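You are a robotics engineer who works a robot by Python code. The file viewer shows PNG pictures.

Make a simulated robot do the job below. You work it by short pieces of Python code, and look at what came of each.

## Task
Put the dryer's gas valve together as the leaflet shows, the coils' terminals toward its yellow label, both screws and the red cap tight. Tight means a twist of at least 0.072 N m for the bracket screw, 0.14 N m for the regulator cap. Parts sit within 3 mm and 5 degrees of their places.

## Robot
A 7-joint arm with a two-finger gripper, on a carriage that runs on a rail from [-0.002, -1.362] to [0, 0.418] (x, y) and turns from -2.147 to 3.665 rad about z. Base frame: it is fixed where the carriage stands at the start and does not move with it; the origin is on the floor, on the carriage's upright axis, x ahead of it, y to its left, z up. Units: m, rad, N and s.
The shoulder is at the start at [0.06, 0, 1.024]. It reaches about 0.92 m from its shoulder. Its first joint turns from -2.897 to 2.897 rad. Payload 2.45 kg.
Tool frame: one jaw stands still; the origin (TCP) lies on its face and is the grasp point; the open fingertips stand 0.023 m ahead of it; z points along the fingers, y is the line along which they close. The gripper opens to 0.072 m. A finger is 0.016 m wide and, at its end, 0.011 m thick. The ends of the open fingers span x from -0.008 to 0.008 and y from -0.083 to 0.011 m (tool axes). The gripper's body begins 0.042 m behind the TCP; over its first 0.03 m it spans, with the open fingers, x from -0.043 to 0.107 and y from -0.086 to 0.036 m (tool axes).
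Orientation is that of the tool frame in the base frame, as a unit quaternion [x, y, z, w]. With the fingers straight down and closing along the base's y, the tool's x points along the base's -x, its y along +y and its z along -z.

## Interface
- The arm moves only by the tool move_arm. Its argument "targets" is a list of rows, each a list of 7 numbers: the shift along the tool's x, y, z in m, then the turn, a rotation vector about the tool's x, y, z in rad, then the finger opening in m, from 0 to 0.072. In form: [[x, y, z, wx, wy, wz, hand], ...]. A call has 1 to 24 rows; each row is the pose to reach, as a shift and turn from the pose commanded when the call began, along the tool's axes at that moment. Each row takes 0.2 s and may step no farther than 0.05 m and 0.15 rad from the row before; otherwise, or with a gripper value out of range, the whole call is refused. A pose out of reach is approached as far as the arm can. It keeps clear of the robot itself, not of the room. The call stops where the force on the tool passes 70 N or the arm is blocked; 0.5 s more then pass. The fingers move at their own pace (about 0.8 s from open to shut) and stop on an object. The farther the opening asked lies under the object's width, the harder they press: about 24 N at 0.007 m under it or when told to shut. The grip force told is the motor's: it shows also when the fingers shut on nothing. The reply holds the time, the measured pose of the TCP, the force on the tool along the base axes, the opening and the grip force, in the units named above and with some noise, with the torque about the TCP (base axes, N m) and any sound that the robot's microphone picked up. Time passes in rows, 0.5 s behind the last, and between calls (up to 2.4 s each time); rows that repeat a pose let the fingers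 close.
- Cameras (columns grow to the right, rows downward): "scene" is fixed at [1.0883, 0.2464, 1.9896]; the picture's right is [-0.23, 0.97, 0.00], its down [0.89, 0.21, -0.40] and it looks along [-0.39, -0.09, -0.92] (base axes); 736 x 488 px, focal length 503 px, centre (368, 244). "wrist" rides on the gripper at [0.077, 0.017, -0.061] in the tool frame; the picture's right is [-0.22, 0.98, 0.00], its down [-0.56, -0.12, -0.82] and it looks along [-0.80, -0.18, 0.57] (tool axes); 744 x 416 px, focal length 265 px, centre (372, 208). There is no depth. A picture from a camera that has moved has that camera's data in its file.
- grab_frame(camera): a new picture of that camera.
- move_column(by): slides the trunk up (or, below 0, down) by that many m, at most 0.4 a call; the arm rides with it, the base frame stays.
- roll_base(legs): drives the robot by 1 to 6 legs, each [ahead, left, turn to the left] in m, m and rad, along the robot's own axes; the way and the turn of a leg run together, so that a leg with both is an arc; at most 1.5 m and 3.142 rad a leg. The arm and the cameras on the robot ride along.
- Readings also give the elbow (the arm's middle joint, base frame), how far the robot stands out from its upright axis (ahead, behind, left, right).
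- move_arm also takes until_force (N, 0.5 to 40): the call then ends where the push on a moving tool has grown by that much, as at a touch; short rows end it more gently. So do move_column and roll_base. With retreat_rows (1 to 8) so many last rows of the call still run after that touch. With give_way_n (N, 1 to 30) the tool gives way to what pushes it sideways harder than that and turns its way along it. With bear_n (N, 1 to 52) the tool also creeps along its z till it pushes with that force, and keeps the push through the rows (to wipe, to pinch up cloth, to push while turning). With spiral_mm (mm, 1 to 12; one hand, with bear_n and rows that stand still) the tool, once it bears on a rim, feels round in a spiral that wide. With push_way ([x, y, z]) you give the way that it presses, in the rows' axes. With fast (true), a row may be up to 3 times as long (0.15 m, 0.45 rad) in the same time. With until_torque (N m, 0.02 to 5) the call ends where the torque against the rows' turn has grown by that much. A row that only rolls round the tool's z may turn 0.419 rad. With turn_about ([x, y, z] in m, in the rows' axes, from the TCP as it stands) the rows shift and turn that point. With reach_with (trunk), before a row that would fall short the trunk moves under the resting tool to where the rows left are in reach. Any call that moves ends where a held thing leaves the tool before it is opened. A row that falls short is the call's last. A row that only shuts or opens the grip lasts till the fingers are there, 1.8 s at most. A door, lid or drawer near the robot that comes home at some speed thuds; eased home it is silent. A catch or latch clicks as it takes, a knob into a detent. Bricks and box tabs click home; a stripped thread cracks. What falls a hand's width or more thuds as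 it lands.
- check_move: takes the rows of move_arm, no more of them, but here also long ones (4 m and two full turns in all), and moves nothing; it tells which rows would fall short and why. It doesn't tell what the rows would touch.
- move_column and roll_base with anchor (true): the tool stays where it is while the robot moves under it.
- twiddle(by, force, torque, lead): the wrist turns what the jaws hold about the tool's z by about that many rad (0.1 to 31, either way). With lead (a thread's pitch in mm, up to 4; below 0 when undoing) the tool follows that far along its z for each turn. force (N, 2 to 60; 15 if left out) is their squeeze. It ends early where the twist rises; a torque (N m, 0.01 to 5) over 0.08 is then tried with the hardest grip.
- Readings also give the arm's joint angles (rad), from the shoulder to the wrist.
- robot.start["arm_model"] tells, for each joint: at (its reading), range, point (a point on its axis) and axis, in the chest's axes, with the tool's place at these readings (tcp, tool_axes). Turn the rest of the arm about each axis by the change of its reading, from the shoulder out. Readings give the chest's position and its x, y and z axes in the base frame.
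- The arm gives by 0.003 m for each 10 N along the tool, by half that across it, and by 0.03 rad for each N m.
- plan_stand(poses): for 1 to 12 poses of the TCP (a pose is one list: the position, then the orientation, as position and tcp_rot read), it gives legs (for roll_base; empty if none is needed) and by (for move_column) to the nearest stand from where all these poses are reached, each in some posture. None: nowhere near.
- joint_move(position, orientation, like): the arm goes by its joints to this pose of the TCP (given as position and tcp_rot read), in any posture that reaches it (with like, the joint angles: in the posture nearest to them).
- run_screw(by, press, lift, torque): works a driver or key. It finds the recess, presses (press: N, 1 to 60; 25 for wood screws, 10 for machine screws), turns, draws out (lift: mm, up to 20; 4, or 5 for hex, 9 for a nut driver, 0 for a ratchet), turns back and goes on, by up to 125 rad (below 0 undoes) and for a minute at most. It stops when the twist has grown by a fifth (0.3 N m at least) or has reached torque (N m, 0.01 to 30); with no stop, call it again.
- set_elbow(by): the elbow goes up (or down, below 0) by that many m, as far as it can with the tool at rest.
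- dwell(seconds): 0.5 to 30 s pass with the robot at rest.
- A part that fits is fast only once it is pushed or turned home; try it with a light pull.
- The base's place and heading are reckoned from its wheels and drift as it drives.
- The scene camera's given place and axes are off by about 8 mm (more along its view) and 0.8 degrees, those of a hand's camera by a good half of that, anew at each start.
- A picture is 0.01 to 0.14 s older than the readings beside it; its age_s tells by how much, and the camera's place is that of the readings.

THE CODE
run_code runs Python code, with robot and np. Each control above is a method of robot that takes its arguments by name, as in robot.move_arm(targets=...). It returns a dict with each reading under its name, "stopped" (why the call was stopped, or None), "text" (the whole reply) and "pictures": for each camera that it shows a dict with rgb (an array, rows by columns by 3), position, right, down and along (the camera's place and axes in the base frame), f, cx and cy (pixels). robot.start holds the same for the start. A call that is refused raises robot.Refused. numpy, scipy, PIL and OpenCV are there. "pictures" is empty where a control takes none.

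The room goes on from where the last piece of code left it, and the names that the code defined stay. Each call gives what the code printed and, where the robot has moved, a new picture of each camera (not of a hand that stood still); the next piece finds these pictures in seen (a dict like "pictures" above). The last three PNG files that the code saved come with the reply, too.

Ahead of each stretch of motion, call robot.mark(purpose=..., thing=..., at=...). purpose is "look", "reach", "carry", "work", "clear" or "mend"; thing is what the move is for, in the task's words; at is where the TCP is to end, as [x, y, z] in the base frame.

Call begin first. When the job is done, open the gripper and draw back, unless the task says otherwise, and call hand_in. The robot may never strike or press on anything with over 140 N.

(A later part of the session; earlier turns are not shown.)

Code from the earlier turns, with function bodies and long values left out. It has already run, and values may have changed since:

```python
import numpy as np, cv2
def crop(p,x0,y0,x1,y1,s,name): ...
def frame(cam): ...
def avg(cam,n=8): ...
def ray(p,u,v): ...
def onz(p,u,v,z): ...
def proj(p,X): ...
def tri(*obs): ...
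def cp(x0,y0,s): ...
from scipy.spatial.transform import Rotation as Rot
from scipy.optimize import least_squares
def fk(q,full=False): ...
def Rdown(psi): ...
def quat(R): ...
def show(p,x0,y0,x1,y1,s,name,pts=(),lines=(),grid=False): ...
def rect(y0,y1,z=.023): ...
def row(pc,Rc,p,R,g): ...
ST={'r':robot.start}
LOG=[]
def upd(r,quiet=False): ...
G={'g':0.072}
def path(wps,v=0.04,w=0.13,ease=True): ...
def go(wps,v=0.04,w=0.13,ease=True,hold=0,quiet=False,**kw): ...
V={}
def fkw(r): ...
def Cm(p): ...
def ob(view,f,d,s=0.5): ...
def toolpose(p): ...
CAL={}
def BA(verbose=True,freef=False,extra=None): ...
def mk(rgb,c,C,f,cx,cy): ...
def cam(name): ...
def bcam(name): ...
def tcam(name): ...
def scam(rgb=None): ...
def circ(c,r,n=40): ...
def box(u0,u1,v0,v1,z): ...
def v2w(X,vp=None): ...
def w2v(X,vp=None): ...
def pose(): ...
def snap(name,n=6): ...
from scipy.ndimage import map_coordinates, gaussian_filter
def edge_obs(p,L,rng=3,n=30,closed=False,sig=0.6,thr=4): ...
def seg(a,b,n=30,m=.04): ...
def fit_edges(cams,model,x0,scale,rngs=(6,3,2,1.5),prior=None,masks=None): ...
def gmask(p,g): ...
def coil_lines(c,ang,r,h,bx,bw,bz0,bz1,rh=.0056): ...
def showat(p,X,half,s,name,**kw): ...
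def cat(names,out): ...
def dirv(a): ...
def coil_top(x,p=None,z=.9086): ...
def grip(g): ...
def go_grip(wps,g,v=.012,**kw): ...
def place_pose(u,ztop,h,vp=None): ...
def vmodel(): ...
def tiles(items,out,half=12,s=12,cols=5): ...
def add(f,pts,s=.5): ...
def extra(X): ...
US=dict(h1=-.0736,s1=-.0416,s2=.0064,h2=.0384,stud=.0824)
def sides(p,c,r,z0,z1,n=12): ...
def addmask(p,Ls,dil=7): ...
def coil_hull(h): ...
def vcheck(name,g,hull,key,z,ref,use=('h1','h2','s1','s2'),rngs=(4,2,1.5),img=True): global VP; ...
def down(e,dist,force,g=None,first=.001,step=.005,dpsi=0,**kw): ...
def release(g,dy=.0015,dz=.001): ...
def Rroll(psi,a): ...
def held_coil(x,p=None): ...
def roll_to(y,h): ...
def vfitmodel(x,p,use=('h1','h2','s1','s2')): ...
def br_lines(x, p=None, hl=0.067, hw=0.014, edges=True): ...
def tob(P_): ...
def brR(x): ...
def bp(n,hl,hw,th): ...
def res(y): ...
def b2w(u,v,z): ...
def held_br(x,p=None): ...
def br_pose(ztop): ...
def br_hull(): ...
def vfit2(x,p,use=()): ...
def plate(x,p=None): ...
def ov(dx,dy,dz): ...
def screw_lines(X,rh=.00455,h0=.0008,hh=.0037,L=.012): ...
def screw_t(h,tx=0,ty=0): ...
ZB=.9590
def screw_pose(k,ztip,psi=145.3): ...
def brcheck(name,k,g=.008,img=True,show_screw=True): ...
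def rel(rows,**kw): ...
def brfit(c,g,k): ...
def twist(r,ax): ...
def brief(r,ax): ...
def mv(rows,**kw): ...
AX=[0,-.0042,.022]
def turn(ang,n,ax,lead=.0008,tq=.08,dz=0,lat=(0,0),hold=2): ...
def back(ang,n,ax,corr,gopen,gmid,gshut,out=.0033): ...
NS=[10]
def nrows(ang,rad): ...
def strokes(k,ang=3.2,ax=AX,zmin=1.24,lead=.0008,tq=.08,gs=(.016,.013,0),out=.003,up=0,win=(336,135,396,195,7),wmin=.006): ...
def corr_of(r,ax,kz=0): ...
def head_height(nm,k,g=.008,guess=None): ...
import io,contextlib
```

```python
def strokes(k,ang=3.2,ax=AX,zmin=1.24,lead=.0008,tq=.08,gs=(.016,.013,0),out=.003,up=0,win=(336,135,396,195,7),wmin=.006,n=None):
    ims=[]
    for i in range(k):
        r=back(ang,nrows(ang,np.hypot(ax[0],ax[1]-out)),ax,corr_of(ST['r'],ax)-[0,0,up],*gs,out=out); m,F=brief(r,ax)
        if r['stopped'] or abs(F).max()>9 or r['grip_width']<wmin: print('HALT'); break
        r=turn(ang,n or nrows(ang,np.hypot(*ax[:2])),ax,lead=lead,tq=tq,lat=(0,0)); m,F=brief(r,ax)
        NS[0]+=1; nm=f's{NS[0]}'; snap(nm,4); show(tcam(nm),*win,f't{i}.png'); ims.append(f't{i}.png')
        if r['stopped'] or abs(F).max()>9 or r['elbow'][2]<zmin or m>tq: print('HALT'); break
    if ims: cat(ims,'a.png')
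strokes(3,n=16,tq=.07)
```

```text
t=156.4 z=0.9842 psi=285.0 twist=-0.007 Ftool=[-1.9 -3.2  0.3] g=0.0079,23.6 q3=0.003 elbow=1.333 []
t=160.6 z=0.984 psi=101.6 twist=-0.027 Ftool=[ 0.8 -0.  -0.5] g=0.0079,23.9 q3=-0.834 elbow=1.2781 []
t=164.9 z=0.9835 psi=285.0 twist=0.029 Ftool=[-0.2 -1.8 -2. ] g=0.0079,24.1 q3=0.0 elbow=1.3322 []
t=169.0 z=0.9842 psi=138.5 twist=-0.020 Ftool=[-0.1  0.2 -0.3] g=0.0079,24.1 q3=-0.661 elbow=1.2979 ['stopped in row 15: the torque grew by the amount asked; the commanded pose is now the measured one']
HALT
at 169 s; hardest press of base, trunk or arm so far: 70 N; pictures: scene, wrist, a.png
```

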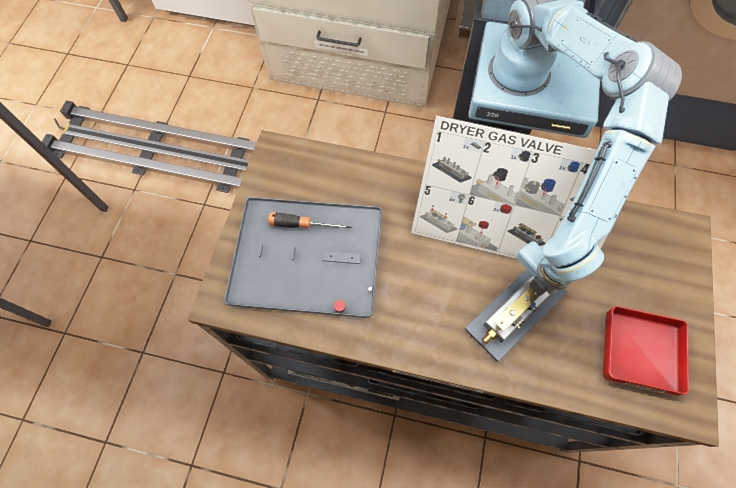

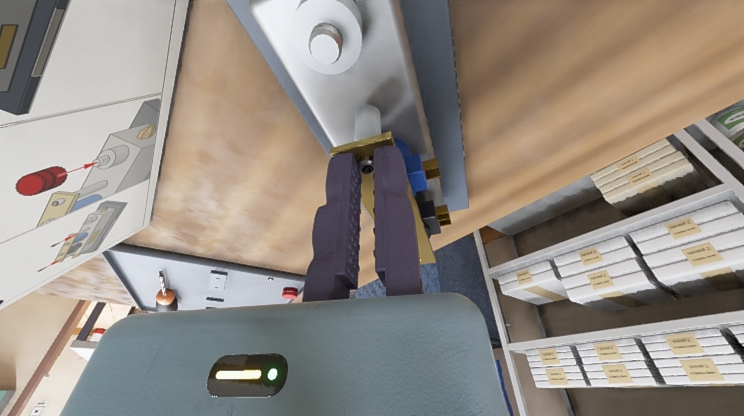

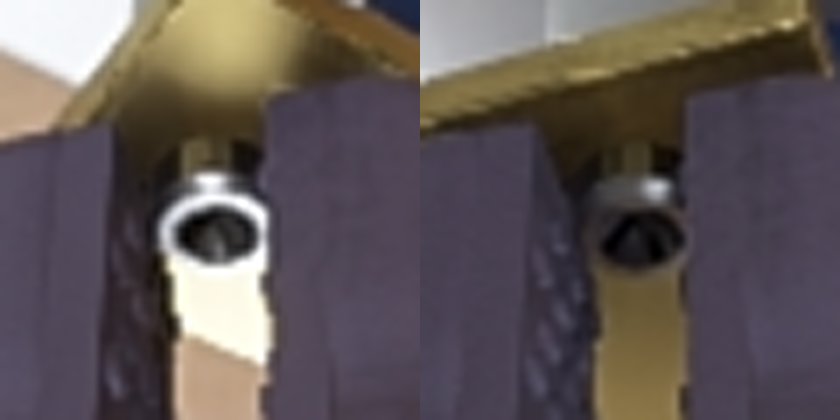

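```python
def tighten(ax,goal,step=.1,nmax=6):
    for i in range(nmax):
        g=G['g']; r=mv([[0,0,0,0,0,step,g]]*3,turn_about=[float(a) for a in ax]); m,F=brief(r,ax)
        if r['stopped'] or m>=goal or 'sound' in r['text']: break
tighten(AX,.13)
```

```text
t=169.6 z=0.9841 psi=132.9 twist=0.024 Ftool=[1.  0.9 0.2] g=0.0079,24.1 q3=-0.686 elbow=1.2968 []
t=170.7 z=0.9842 psi=127.2 twist=-0.021 Ftool=[-0.3  0.5 -0.5] g=0.0079,23.7 q3=-0.71 elbow=1.2933 []
t=171.4 z=0.9837 psi=121.5 twist=-0.000 Ftool=[-0.  -0.2  1.2] g=0.0074,24.0 q3=-0.735 elbow=1.2931 []
t=172.1 z=0.9837 psi=115.7 twist=0.038 Ftool=[-0.5 -1.   2.6] g=0.0074,24.4 q3=-0.759 elbow=1.2895 []
t=172.8 z=0.9837 psi=110.0 twist=0.028 Ftool=[-0.5 -0.5  0.2] g=0.0081,24.1 q3=-0.784 elbow=1.285 []
t=173.5 z=0.9827 psi=104.5 twist=0.019 Ftool=[-0.4 -0.8  2.3] g=0.0075,23.9 q3=-0.806 elbow=1.2821 []
at 174 s; hardest press of base, trunk or arm so far: 70 N; pictures: scene, wrist
```

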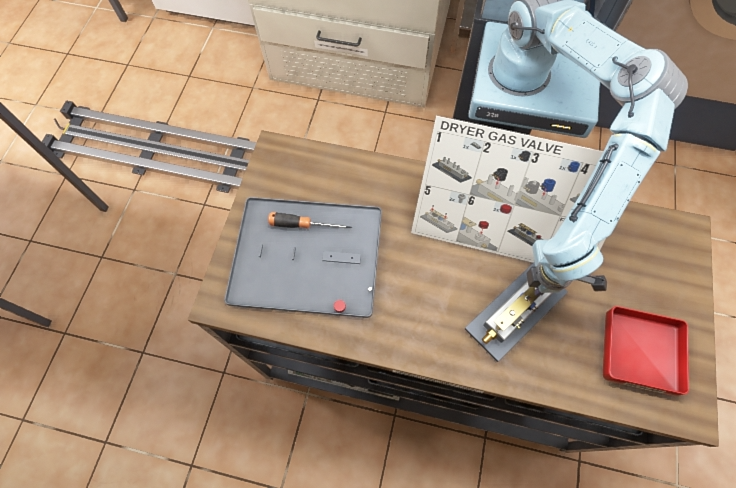

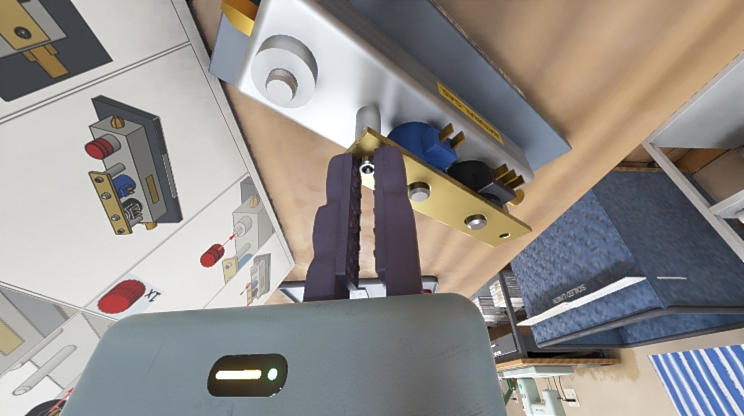

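```python
snap('s19'); NS[0]=19; head_height('s17','h2'); head_height('s19','h2')
print([l for r_ in LOG for l in r_['text'].split('\n') if 'sound' in l or 'heard' in l or 'crack' in l])
print(ST['r']['text'])
c=cam('s19'); h,L=brfit(c,.008,'h2'); showat(c,h+[0,0,.003],25,14,'t0.png',lines=L+screw_lines(h+[0,0,.0037])[:3]); showat(c,h+[0,0,.003],25,14,'t1.png'); cat(['t0.png','t1.png'],'a.png')
```

```text
fit [0.72395, 0.48078, 0.95894, 145.33943, -1.70311, -0.01676, -0.00169, 0.0004, 0.00036] n 152 inl 125 med 0.24 sd [0.00011, 0.00028, 0.00024, 0.11161, 0.41207, 0.117, 0.00024, 0.0002, 0.00027]
hole [0.6779 0.5126 0.959 ] in tool mm [-0.57 -3.75 25.18]
s17 head top over bracket [ 1.514698e+02  4.700000e-03 -6.000000e-04]
fit [0.72279, 0.48068, 0.95852, 144.84034, -1.87832, 0.00578, -0.0018, -0.00043, -0.00011] n 147 inl 121 med 0.22 sd [0.00015, 0.00041, 0.00036, 0.12188, 0.49293, 0.13271, 0.0003, 0.00023, 0.00028]
hole [0.677  0.5129 0.9585] in tool mm [-1.58 -3.98 24.86]
s19 head top over bracket [ 1.345591e+02  4.200000e-03 -2.000000e-04]
[]
t: 173.5
position: [0.6811, 0.5155, 0.9827]
tcp_rot: [0.612, 0.79, 0.002, 0.0]
force: [-1.0, 0.2, -2.5]
mean force: [-0.65, -0.53, -2.26]
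moment: [0.02, -0.02, 0.02]
grip_width: 0.0075
grip_force: 23.9
joint angles: [-0.552, 1.056, -0.806, 1.285, 0.408, 1.316, 0.63]
elbow: [0.3846, 0.5856, 1.2821]
joints allow a turn about the tool's z of: [3.316, -4.538]
trunk travel left (down, up): [-0.59, 0.0]
robot x, y, heading: [0.0009, 0.4105, 0.009]
stands out: [0.746, 0.228, 0.249, 1.985]
chest position: [-0.0008, 0.4105, 1.1072]
chest axes: [[0.9999, 0.0105, -0.0001], [-0.0105, 0.9999, 0.0], [0.0001, 0.0, 1.0]]
hardest press of base, trunk or arm so far: 70 N
stops so far: 1
fit [0.72279, 0.48068, 0.95852, 144.84034, -1.87832, 0.00578, -0.0018, -0.00043, -0.00011] n 147 inl 121 med 0.22 sd [0.00015, 0.00041, 0.00036, 0.12188, 0.49293, 0.13271, 0.0003, 0.00023, 0.00028]
hole [0.677  0.5129 0.9585] in tool mm [-1.58 -3.98 24.86]
t0.png cp (343, 142, 14)
t1.png cp (343, 142, 14)
at 174 s; hardest press of base, trunk or arm so far: 70 N; pictures: a.png
```

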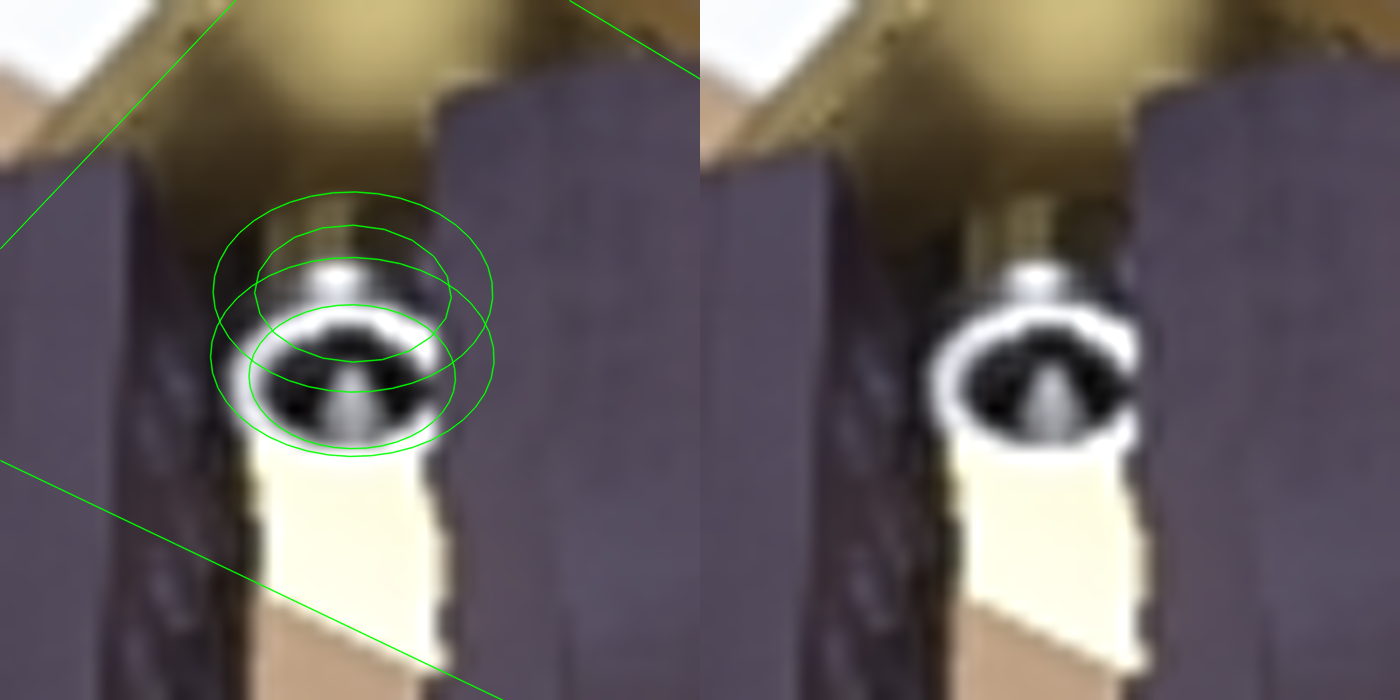

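```python
c=cam('s19'); show(c,440,190,540,260,12,'a.png')
c=cam('s9'); show(c,100,10,200,90,8,'t0.png'); show(c,250,90,350,170,8,'t1.png'); cat(['t0.png','t1.png'],'b.png')
sB=scam(); showat(sB,v2w([US['h1']+.012,0,ZB]),18,22,'c.png',lines=[v2w(box(-.0836,.0484,-.014,.014,ZB)),circ(v2w([US['h1'],0,ZB]),.003)])
```

```text
c.png cp (487, 301, 22)
at 174 s; hardest press of base, trunk or arm so far: 70 N; pictures: a.png, b.png, c.png
```

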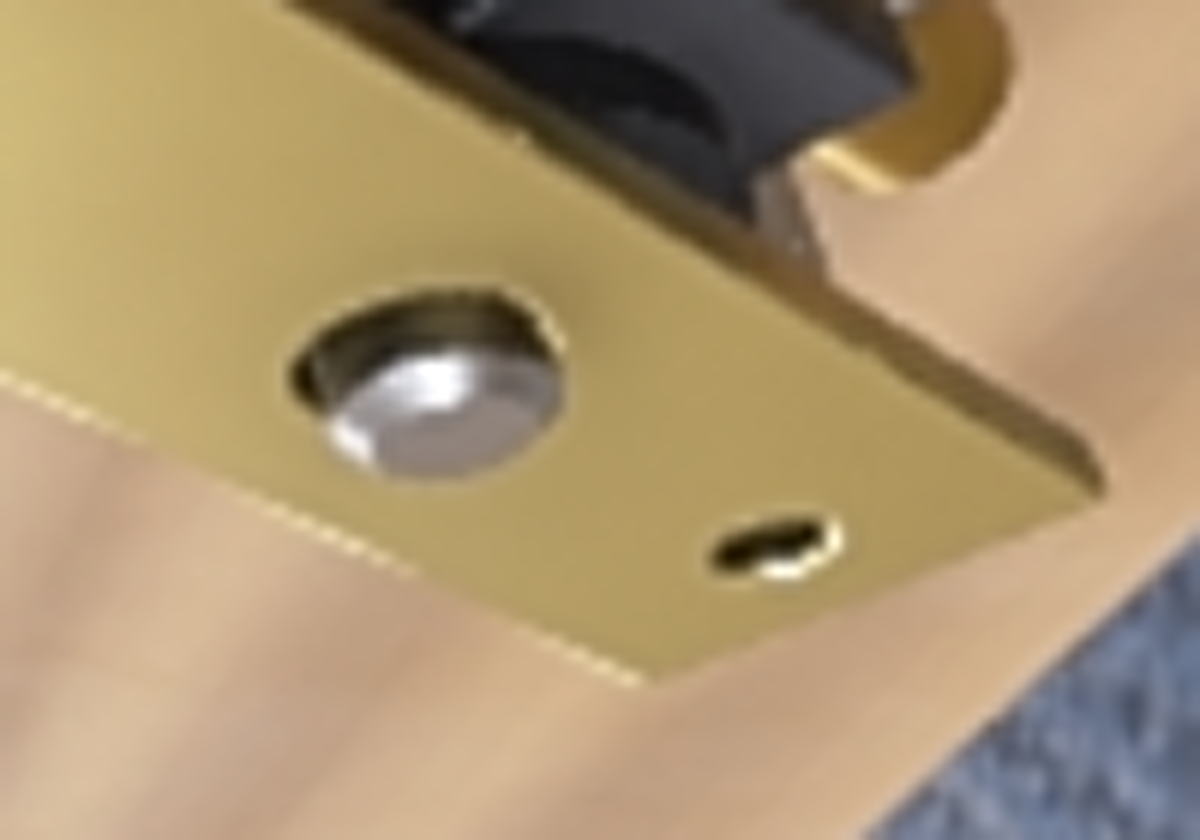

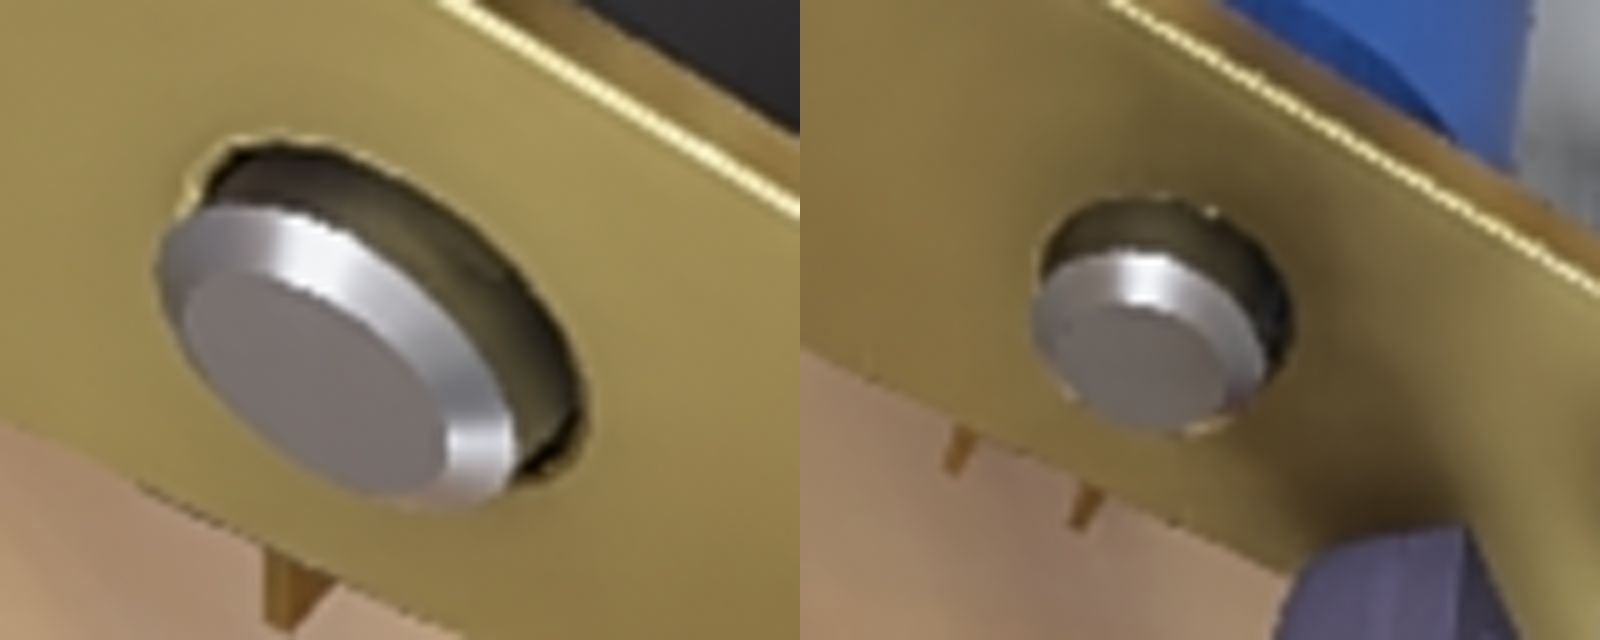

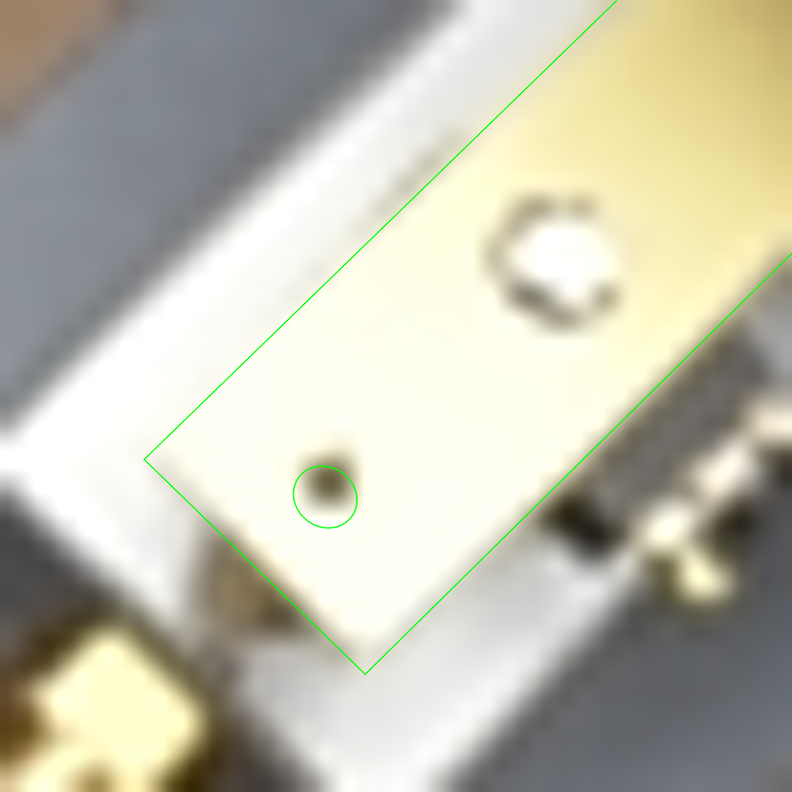

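```python
def ik(p,R,q3,chest,head=0.,q0=None):
    C=Rot.from_euler('z',head).as_matrix(); pl=C.T@(np.array(p)-chest); Rl=C.T@R
    psi=np.arctan2(Rl[1,0],Rl[0,0])%(2*np.pi)
    q0=np.array([-np.arctan2(pl[1],pl[0]-.06),1.1,1.0,-.2,1.3,-(psi-2.8)]) if q0 is None else q0
    def res(y):
        a,b=fk(np.r_[y[:2],q3,y[2:]]); return np.r_[a-pl,.2*Rot.from_matrix(b.T@Rl).as_rotvec()]
    s=least_squares(res,q0); q=np.r_[s.x[:2],q3,s.x[2:]]; pts=fk(q,True)[2]@C.T+chest
    return q,pts,np.linalg.norm(s.fun)
LT=seg([.4205,.226,1.1436],[.440,.645,1.1436],80,0)
def clear(pts):
    A=np.vstack([seg(pts[1],pts[3],60,0),seg(pts[3],pts[5],60,0)]); return np.linalg.norm(A[:,None]-LT[None],axis=2).min()
ch=np.array(ST['r']['chest position'])
r_=V['s7']['r']; print('at contact',clear(fk(r_['joint angles'],True)[2]@np.array(r_['chest axes'])+r_['chest position']))
for v in('w4','k8','s19'):
    r_=V[v]['r']; print(v,clear(fk(r_['joint angles'],True)[2]@np.array(r_['chest axes'])+r_['chest position']))
for psi,q3 in((100,-.85),(100,-.45),(100,-.3),(130,-.3),(190,0),(250,.3),(280,.45),(280,.6)):
    R=Rdown(psi); q,pts,e=ik(v2w([US['h1'],0,.983])-R@[0,-.0075,0],R,q3,ch,.0105); print(psi,q3,q.round(2),pts[3].round(3),'clear',clear(pts).round(3),e.round(4))
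for q3 in(-.8,-.6,-.4,-.3,-.2,0): print(q3,ik([.68,.42,1.03],Rdown(100),q3,ch,.0105)[1][3].round(4))
X1=CAL['X']['scr1'].copy()
def rim(d,z): return [seg(np.r_[(X1+d*dirv(98)-.06*dirv(8))[:2],z],np.r_[(X1+d*dirv(98)+.05*dirv(8))[:2],z],2,0)]
L=rim(.009,.892)+screw_lines(X1)
showat(bcam('k5'),X1,25,9,'t0.png',lines=L); showat(bcam('w0'),X1,25,9,'t1.png',lines=L); showat(sB,X1,25,9,'t2.png',lines=L); cat(['t0.png','t1.png','t2.png'],'a.png')
```

```text
at contact 0.027102778645573627
w4 0.08625887461248118
k8 0.0774280582432521
s19 0.11107960405200058
100 -0.85 [-0.23  1.32 -0.85  0.57  0.3   1.72  0.69] [0.454 0.48  1.184] clear 0.035 0.0
100 -0.45 [-0.15  1.26 -0.45  0.57 -0.05  1.63  0.83] [0.454 0.46  1.199] clear 0.049 0.0
100 -0.3 [-0.12  1.25 -0.3   0.57 -0.19  1.6   0.88] [0.454 0.451 1.202] clear 0.051 0.0
130 -0.3 [-0.13  1.24 -0.3   0.6  -0.18  1.59  0.37] [0.453 0.454 1.206] clear 0.055 0.0
190 0 [-0.05  1.19  0.    0.69 -0.44  1.51 -0.55] [0.449 0.436 1.224] clear 0.072 0.0
250 0.3 [ 0.05  1.17  0.3   0.75 -0.72  1.48 -1.48] [0.447 0.407 1.232] clear 0.079 0.0
280 0.45 [ 0.1   1.18  0.45  0.76 -0.87  1.5  -1.96] [0.448 0.391 1.229] clear 0.075 0.0
280 0.6 [ 0.15  1.21  0.6   0.76 -1.03  1.54 -1.92] [0.449 0.379 1.222] clear 0.069 0.0
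-0.8 [0.3899 0.528  1.3149]
-0.6 [0.3875 0.5002 1.3319]
-0.4 [0.386  0.472  1.3432]
-0.3 [0.3856 0.4579 1.347 ]
-0.2 [0.3853 0.4438 1.3497]
0 [0.3854 0.4157 1.3518]
t0.png cp (634, 138, 9)
t1.png cp (570, 106, 9)
t2.png cp (345, 263, 9)
at 174 s; hardest press of base, trunk or arm so far: 70 N; pictures: a.png
```

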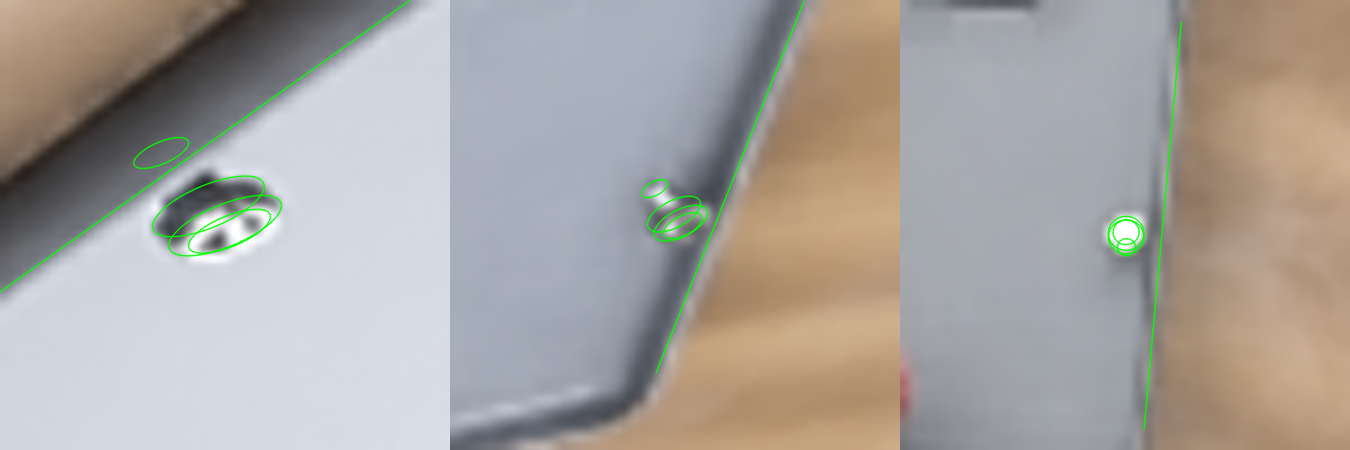

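```python
robot.mark(purpose='clear',thing='bracket screw',at=[0.684,0.516,1.0])
mv([[0,0,0,0,0,0,.018],[0,.003,-.001,0,0,0,.018],[0,.003,-.012,0,0,0,.018]])
Rs=Rdown(98); ts=X1-Rs@[.0025,-.0046,.0199]
robot.mark(purpose='reach',thing='second bracket screw',at=ts.round(4).tolist())
go([([.68,.42,1.03],Rdown(100),.018)],v=.035)
upd(robot.set_elbow(by=float(1.338-ST['r']['elbow'][2])))
roll_to(.12,0)
sB=scam(); showat(sB,X1,15,10,'c.png',pts=[X1])
q3=ST['r']['joint angles'][2]; q,pts,e=ik(ts,Rs,q3,np.array(ST['r']['chest position'])); print(q,pts[3],clear(pts))
```

```text
p=[0.6797 0.4216 1.0297] psi=99.7 z=[-0.006  0.002 -1.   ] | t: 176.1 | force: [0.5, 0.5, 0.3] | moment: [-0.01, 0.01, 0.04] | grip_width: 0.0173 | grip_force: 0.0 | joint angles: [-0.426, 0.984, -0.846, 1.295, 0.339, 1.405, 0.543] | elbow: [0.3902, 0.5315, 1.3079] | joints allow a turn about the tool's z of: [3.491, -4.363] | trunk travel left (down, up): [-0.59, 0.0] | robot x, y, heading: [0.0009, 0.4105, 0.009] | hardest press of base, trunk or arm so far: 70 N | stops so far: 1
p=[0.6809 0.4198 1.0313] psi=99.7 z=[-0.006  0.002 -1.   ] | t: 177.2 | force: [-0.6, 0.0, -0.1] | moment: [0.01, 0.01, -0.01] | grip_width: 0.0173 | grip_force: 0.1 | joint angles: [-0.283, 0.892, -0.531, 1.297, 0.11, 1.272, 0.756] | elbow: [0.3882, 0.4906, 1.335] | trunk travel left (down, up): [-0.59, 0.0] | robot x, y, heading: [0.0009, 0.4105, 0.009] | hardest press of base, trunk or arm so far: 70 N | stops so far: 1
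p=[0.6799 0.1325 1.0298] psi=99.4 z=[-0.007  0.001 -1.   ] | t: 179.4 | force: [-0.3, 0.6, -0.3] | moment: [0.02, 0.01, -0.02] | grip_width: 0.0173 | grip_force: 0.0 | joint angles: [-0.284, 0.892, -0.532, 1.297, 0.11, 1.274, 0.754] | elbow: [0.3839, 0.2046, 1.3339] | trunk travel left (down, up): [-0.59, 0.0] | robot x, y, heading: [-0.0012, 0.124, -0.0] | hardest press of base, trunk or arm so far: 70 N | stops so far: 1
c.png cp (355, 273, 10)
[-0.25154173  1.21467208 -0.532       0.95622561  0.20514267  1.28846748
  0.83815879] [0.44372675 0.20613406 1.21758466] 0.07046149760704147
at 179 s; hardest press of base, trunk or arm so far: 70 N; pictures: scene, wrist, c.png
```

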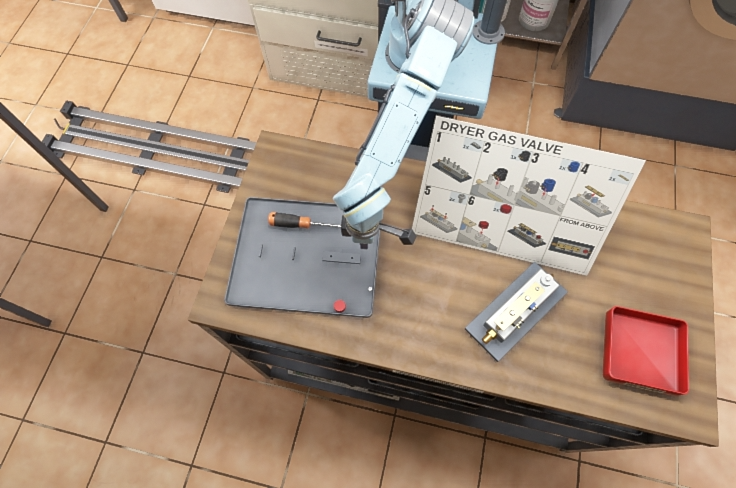

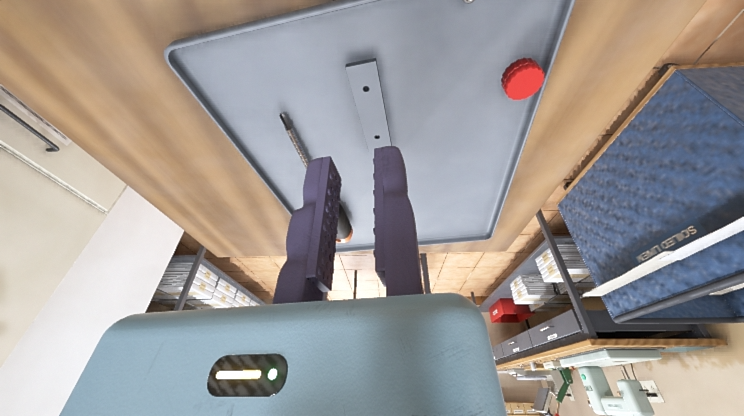

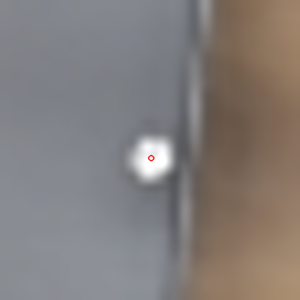

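```python
Rs=Rdown(278); ts=X1-Rs@[-.0025,-.0046,.0199]
robot.mark(purpose='reach',thing='second bracket screw',at=ts.round(4).tolist())
go([([.70,.14,1.005],Rdown(160),.018),([.72,.15,.97],Rdown(222),.018),(ts+Rs@[0,.003,-.013],Rs,.018)],w=.147)
c=gmask(snap('u1'),.018)
f=showat(c,X1-[0,0,.003],36,15,'a.png',lines=screw_lines(X1)+rim(.009,.892)); print(c['tR'].T@(X1-c['tp']))
```

```text
p=[0.7316 0.155  0.9306] psi=278.0 z=[-0.001 -0.002 -1.   ] | t: 184.3 | force: [-0.2, -0.4, -0.3] | moment: [0.01, -0.03, -0.01] | grip_width: 0.0173 | grip_force: 0.1 | joint angles: [0.068, 1.114, 0.236, 1.045, -0.576, 1.185, -1.854] | elbow: [0.4417, 0.1121, 1.2504] | joints allow a turn about the tool's z of: [5.934, -1.222] | trunk travel left (down, up): [-0.59, 0.0] | robot x, y, heading: [0.0015, 0.1263, 0.008] | hardest press of base, trunk or arm so far: 70 N | stops so far: 1
a.png cp (325, 110, 15)
[-0.00152671 -0.00761774  0.03390137]
at 184 s; hardest press of base, trunk or arm so far: 70 N; pictures: scene, wrist, a.png
```

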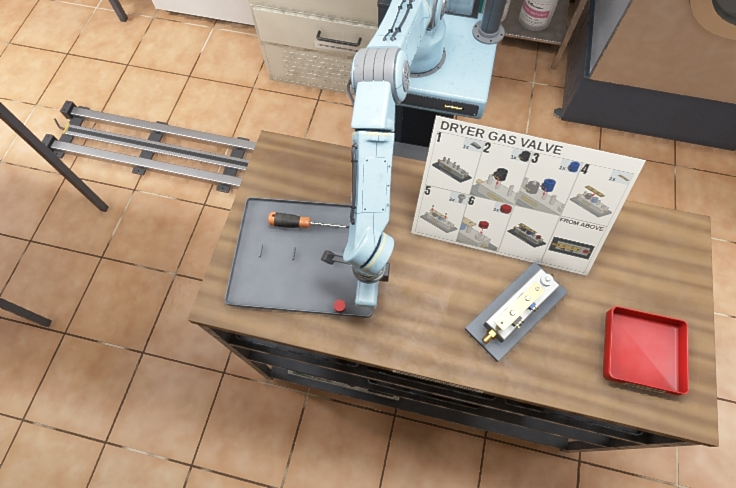

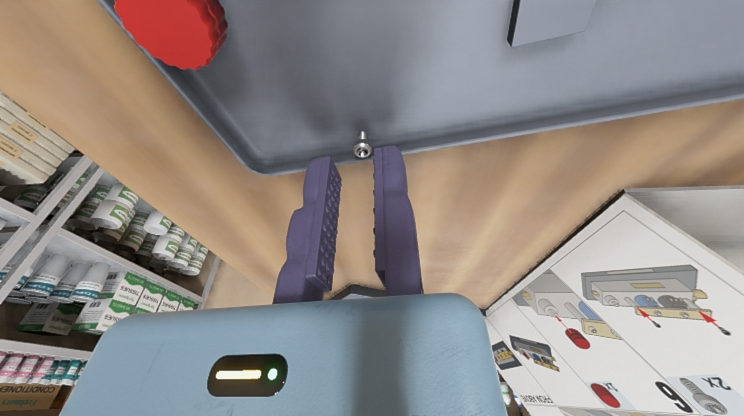

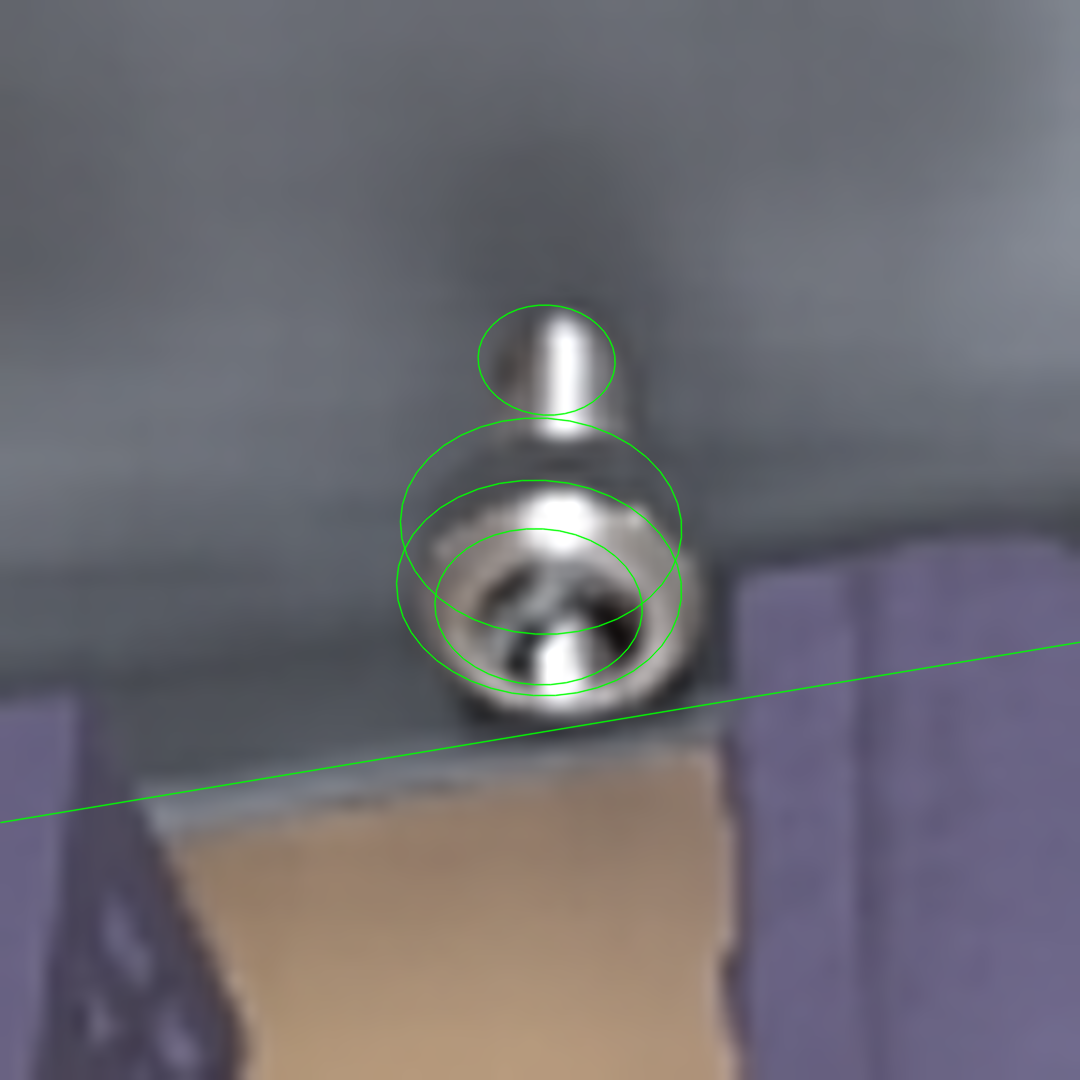

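```python
X1=onz(c,*f(562,627),.8960); p,R=pose(); print(R.T@(X1-p))
go([(X1-R@[-.0018,-.0068,.0199],R,.0173)],v=.007)
c=gmask(snap('u2'),.017)
f=showat(c,X1-[0,0,.003],36,15,'a.png',lines=screw_lines(X1)); print(c['tR'].T@(X1-c['tp']))
```

```text
[-0.00245723 -0.00707311  0.03387669]
p=[0.7316 0.1555 0.9162] psi=277.7 z=[-0.001 -0.002 -1.   ] | t: 185.2 | force: [-0.1, -0.8, 0.4] | moment: [0.02, 0.0, -0.01] | grip_width: 0.0173 | grip_force: 0.0 | joint angles: [0.066, 1.136, 0.236, 1.04, -0.572, 1.166, -1.843] | elbow: [0.4475, 0.114, 1.2467] | joints allow a turn about the tool's z of: [5.76, -1.222] | trunk travel left (down, up): [-0.59, 0.0] | robot x, y, heading: [0.0015, 0.1263, 0.008] | hardest press of base, trunk or arm so far: 70 N | stops so far: 1
a.png cp (326, 130, 15)
[-0.00151323 -0.00642395  0.0201864 ]
at 185 s; hardest press of base, trunk or arm so far: 70 N; pictures: scene, wrist, a.png
```

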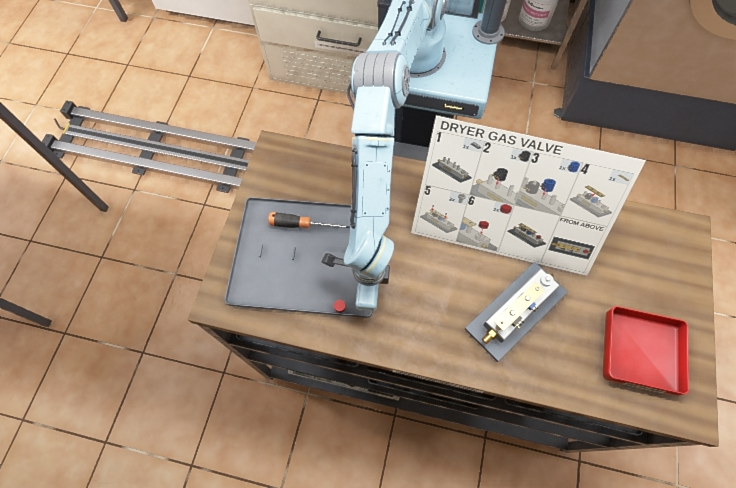

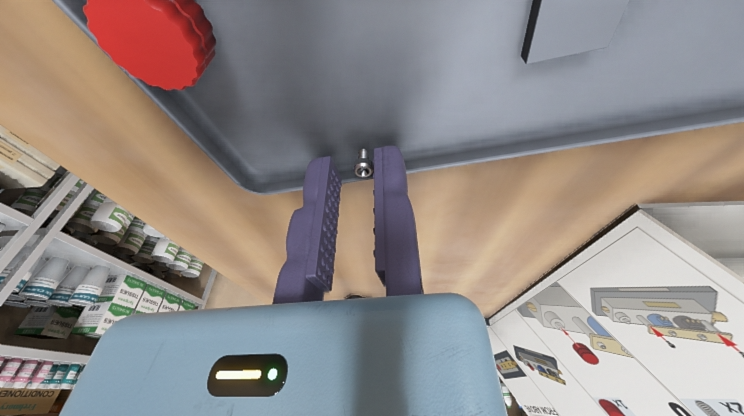

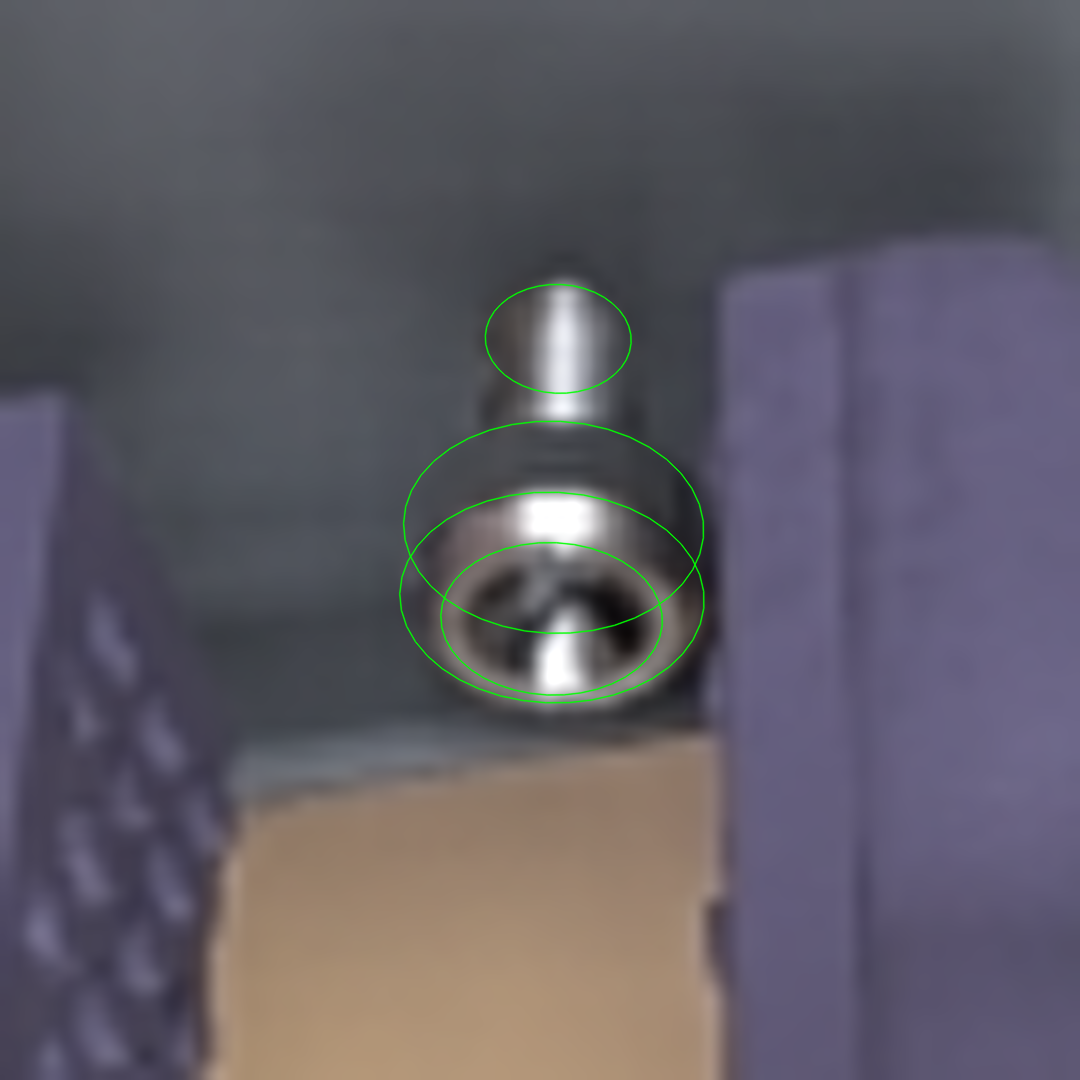

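```python
r=mv([[0,-.0015,0,0,0,0,.0173],[0,-.0015,0,0,0,0,.0125],[0,-.0015,0,0,0,0,0]]); brief(r,AX)
snap('u3'); hs=np.array([-.0016,-.0044,.0201]); tip=hs+[0,0,.012]
showat(tcam('u3'),hs+[0,0,.003],25,14,'b.png',lines=screw_t(hs))
if .0068<r['grip_width']<.0095:
    VP=np.array([.7097,.4910,145.33])
    tp,Rp=screw_pose('h1',ZB+.007,295)
    robot.mark(purpose='carry',thing='second bracket screw',at=(tp-[0,0,.0105]).round(4).tolist())
    p,R=pose()
    go([(p+[0,0,.025],R,0,.015),([.70,.14,1.03],Rdown(288),0)])
    roll_to(.414,.03)
    q3=ST['r']['joint angles'][2]; q,pts,e=ik(tp,Rp,q3+.04,np.array(ST['r']['chest position']),ST['r']['robot x, y, heading'][2]); print(q,pts[3],clear(pts))
```

```text
t=186.3 z=0.9155 psi=277.7 twist=0.000 Ftool=[ 0.1 -0.2  0.1] g=0.008,23.7 q3=0.234 elbow=1.2429 []
b.png cp (342, 141, 14)
p=[0.7026 0.1414 1.029 ] psi=288.1 z=[-0.002  0.001 -1.   ] | t: 188.4 | force: [-0.9, 0.2, -0.3] | moment: [-0.03, 0.0, -0.01] | grip_width: 0.008 | grip_force: 23.8 | joint angles: [0.129, 0.906, 0.288, 1.183, -0.606, 1.281, -2.066] | elbow: [0.3998, 0.0959, 1.3282] | joints allow a turn about the tool's z of: [6.283, -1.047] | trunk travel left (down, up): [-0.59, 0.0] | robot x, y, heading: [0.0015, 0.1263, 0.008] | hardest press of base, trunk or arm so far: 70 N | stops so far: 1
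p=[0.7005 0.4504 1.0291] psi=289.6 z=[-0.003  0.007 -1.   ] | t: 190.7 | force: [0.9, -0.5, 0.0] | moment: [-0.02, -0.01, -0.01] | grip_width: 0.008 | grip_force: 24.2 | joint angles: [0.127, 0.906, 0.29, 1.183, -0.606, 1.281, -2.066] | elbow: [0.4009, 0.3959, 1.3295] | trunk travel left (down, up): [-0.59, 0.0] | robot x, y, heading: [-0.0002, 0.4133, 0.035] | hardest press of base, trunk or arm so far: 70 N | stops so far: 1
[ 0.09673965  1.16262195  0.33        0.7240737  -0.76406523  1.5338038
 -2.2925231 ] [0.44773618 0.40499204 1.23481151] 0.08072115228817307
at 191 s; hardest press of base, trunk or arm so far: 70 N; pictures: scene, wrist, b.png
```

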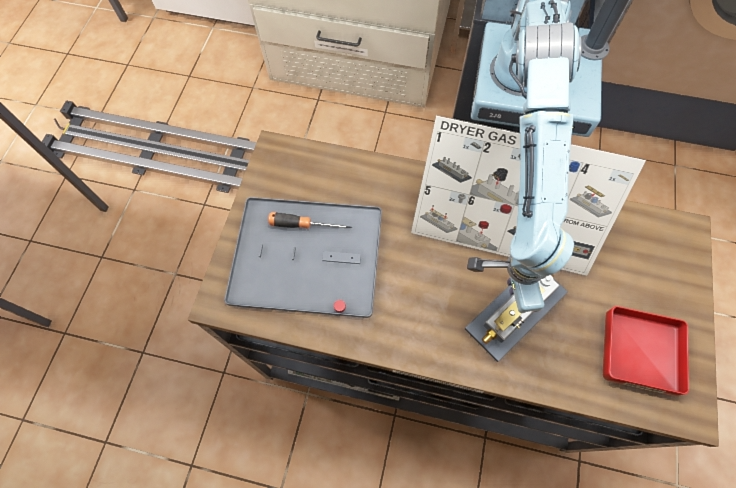

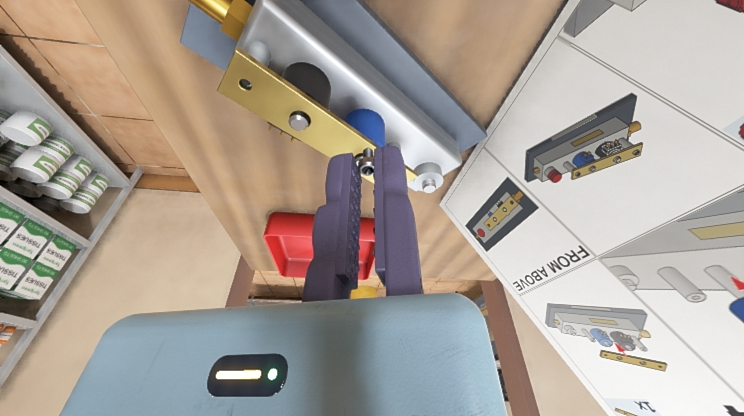

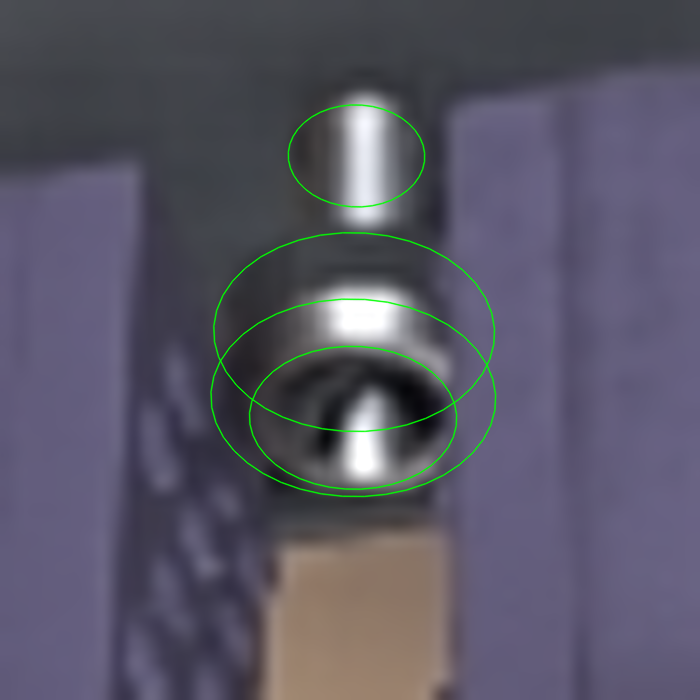

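```python
hs=np.array([-.0012,-.0043,.0201]); tip=hs+[0,0,.012]
c=snap('u4'); gmask(c,.008); addmask(c,screw_t(hs))
m_=lambda x,p:br_lines(x,hl=.0662,hw=.0141)[2:]
x=fit_edges([c],m_,np.r_[v2w([US['mid'],0,ZB]),VP[2],0,0],[.001]*3+[1]*3,rngs=(5,3,2,1.5),prior=[.01,.01,.0003,1,.1,.1])
H1=brR(x).apply([-.056,0,0])+x[:3]; print(H1)
showat(c,H1,20,20,'b.png',lines=m_(x,c)+[circ(H1-[0,0,.0032],.0022)])
go([(H1+[-.02,0,.022]-Rp@tip,Rp,0,.025),(H1+[0,0,.006]-Rp@tip,Rp,0,.012)])
c,e,x=brcheck('u5','h1')
```

```text
fit [0.72332, 0.48339, 0.95726, 144.78664, 0.00992, 0.02259] n 100 inl 92 med 0.1 sd [0.00022, 0.00028, 0.00049, 0.14448, 0.13357, 0.14071]
[0.76907169 0.45109809 0.95727899]
b.png cp (225, 64, 20)
p=[0.766  0.4476 0.9958] psi=294.9 z=[-0.004 -0.002 -1.   ] | t: 192.8 | force: [0.0, 1.0, 0.3] | moment: [0.02, 0.01, 0.04] | grip_width: 0.008 | grip_force: 23.2 | joint angles: [0.073, 1.162, 0.262, 0.717, -0.698, 1.529, -2.313] | elbow: [0.4471, 0.4107, 1.2339] | joints allow a turn about the tool's z of: [5.76, -0.698] | trunk travel left (down, up): [-0.59, 0.0] | robot x, y, heading: [-0.0002, 0.4138, 0.035] | hardest press of base, trunk or arm so far: 70 N | stops so far: 1
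fit [0.72354, 0.4819, 0.95901, 145.08951, 0.02491, -0.55155, -0.00565, 0.0, 0.00034] n 141 inl 119 med 0.17 sd [0.00016, 0.00031, 0.00035, 0.10507, 0.13815, 0.21003, 0.00033, 0.0004, 0.00024]
hole [0.7695 0.4499 0.9585] hole-tip in tool mm [1.03 0.18 5.43] tool z [-0.0021 -0.001  -1.    ]
t0.png cp (335, 110, 11)
t1.png cp (335, 110, 11)
at 193 s; hardest press of base, trunk or arm so far: 70 N; pictures: scene, wrist, b.png, a.png
```

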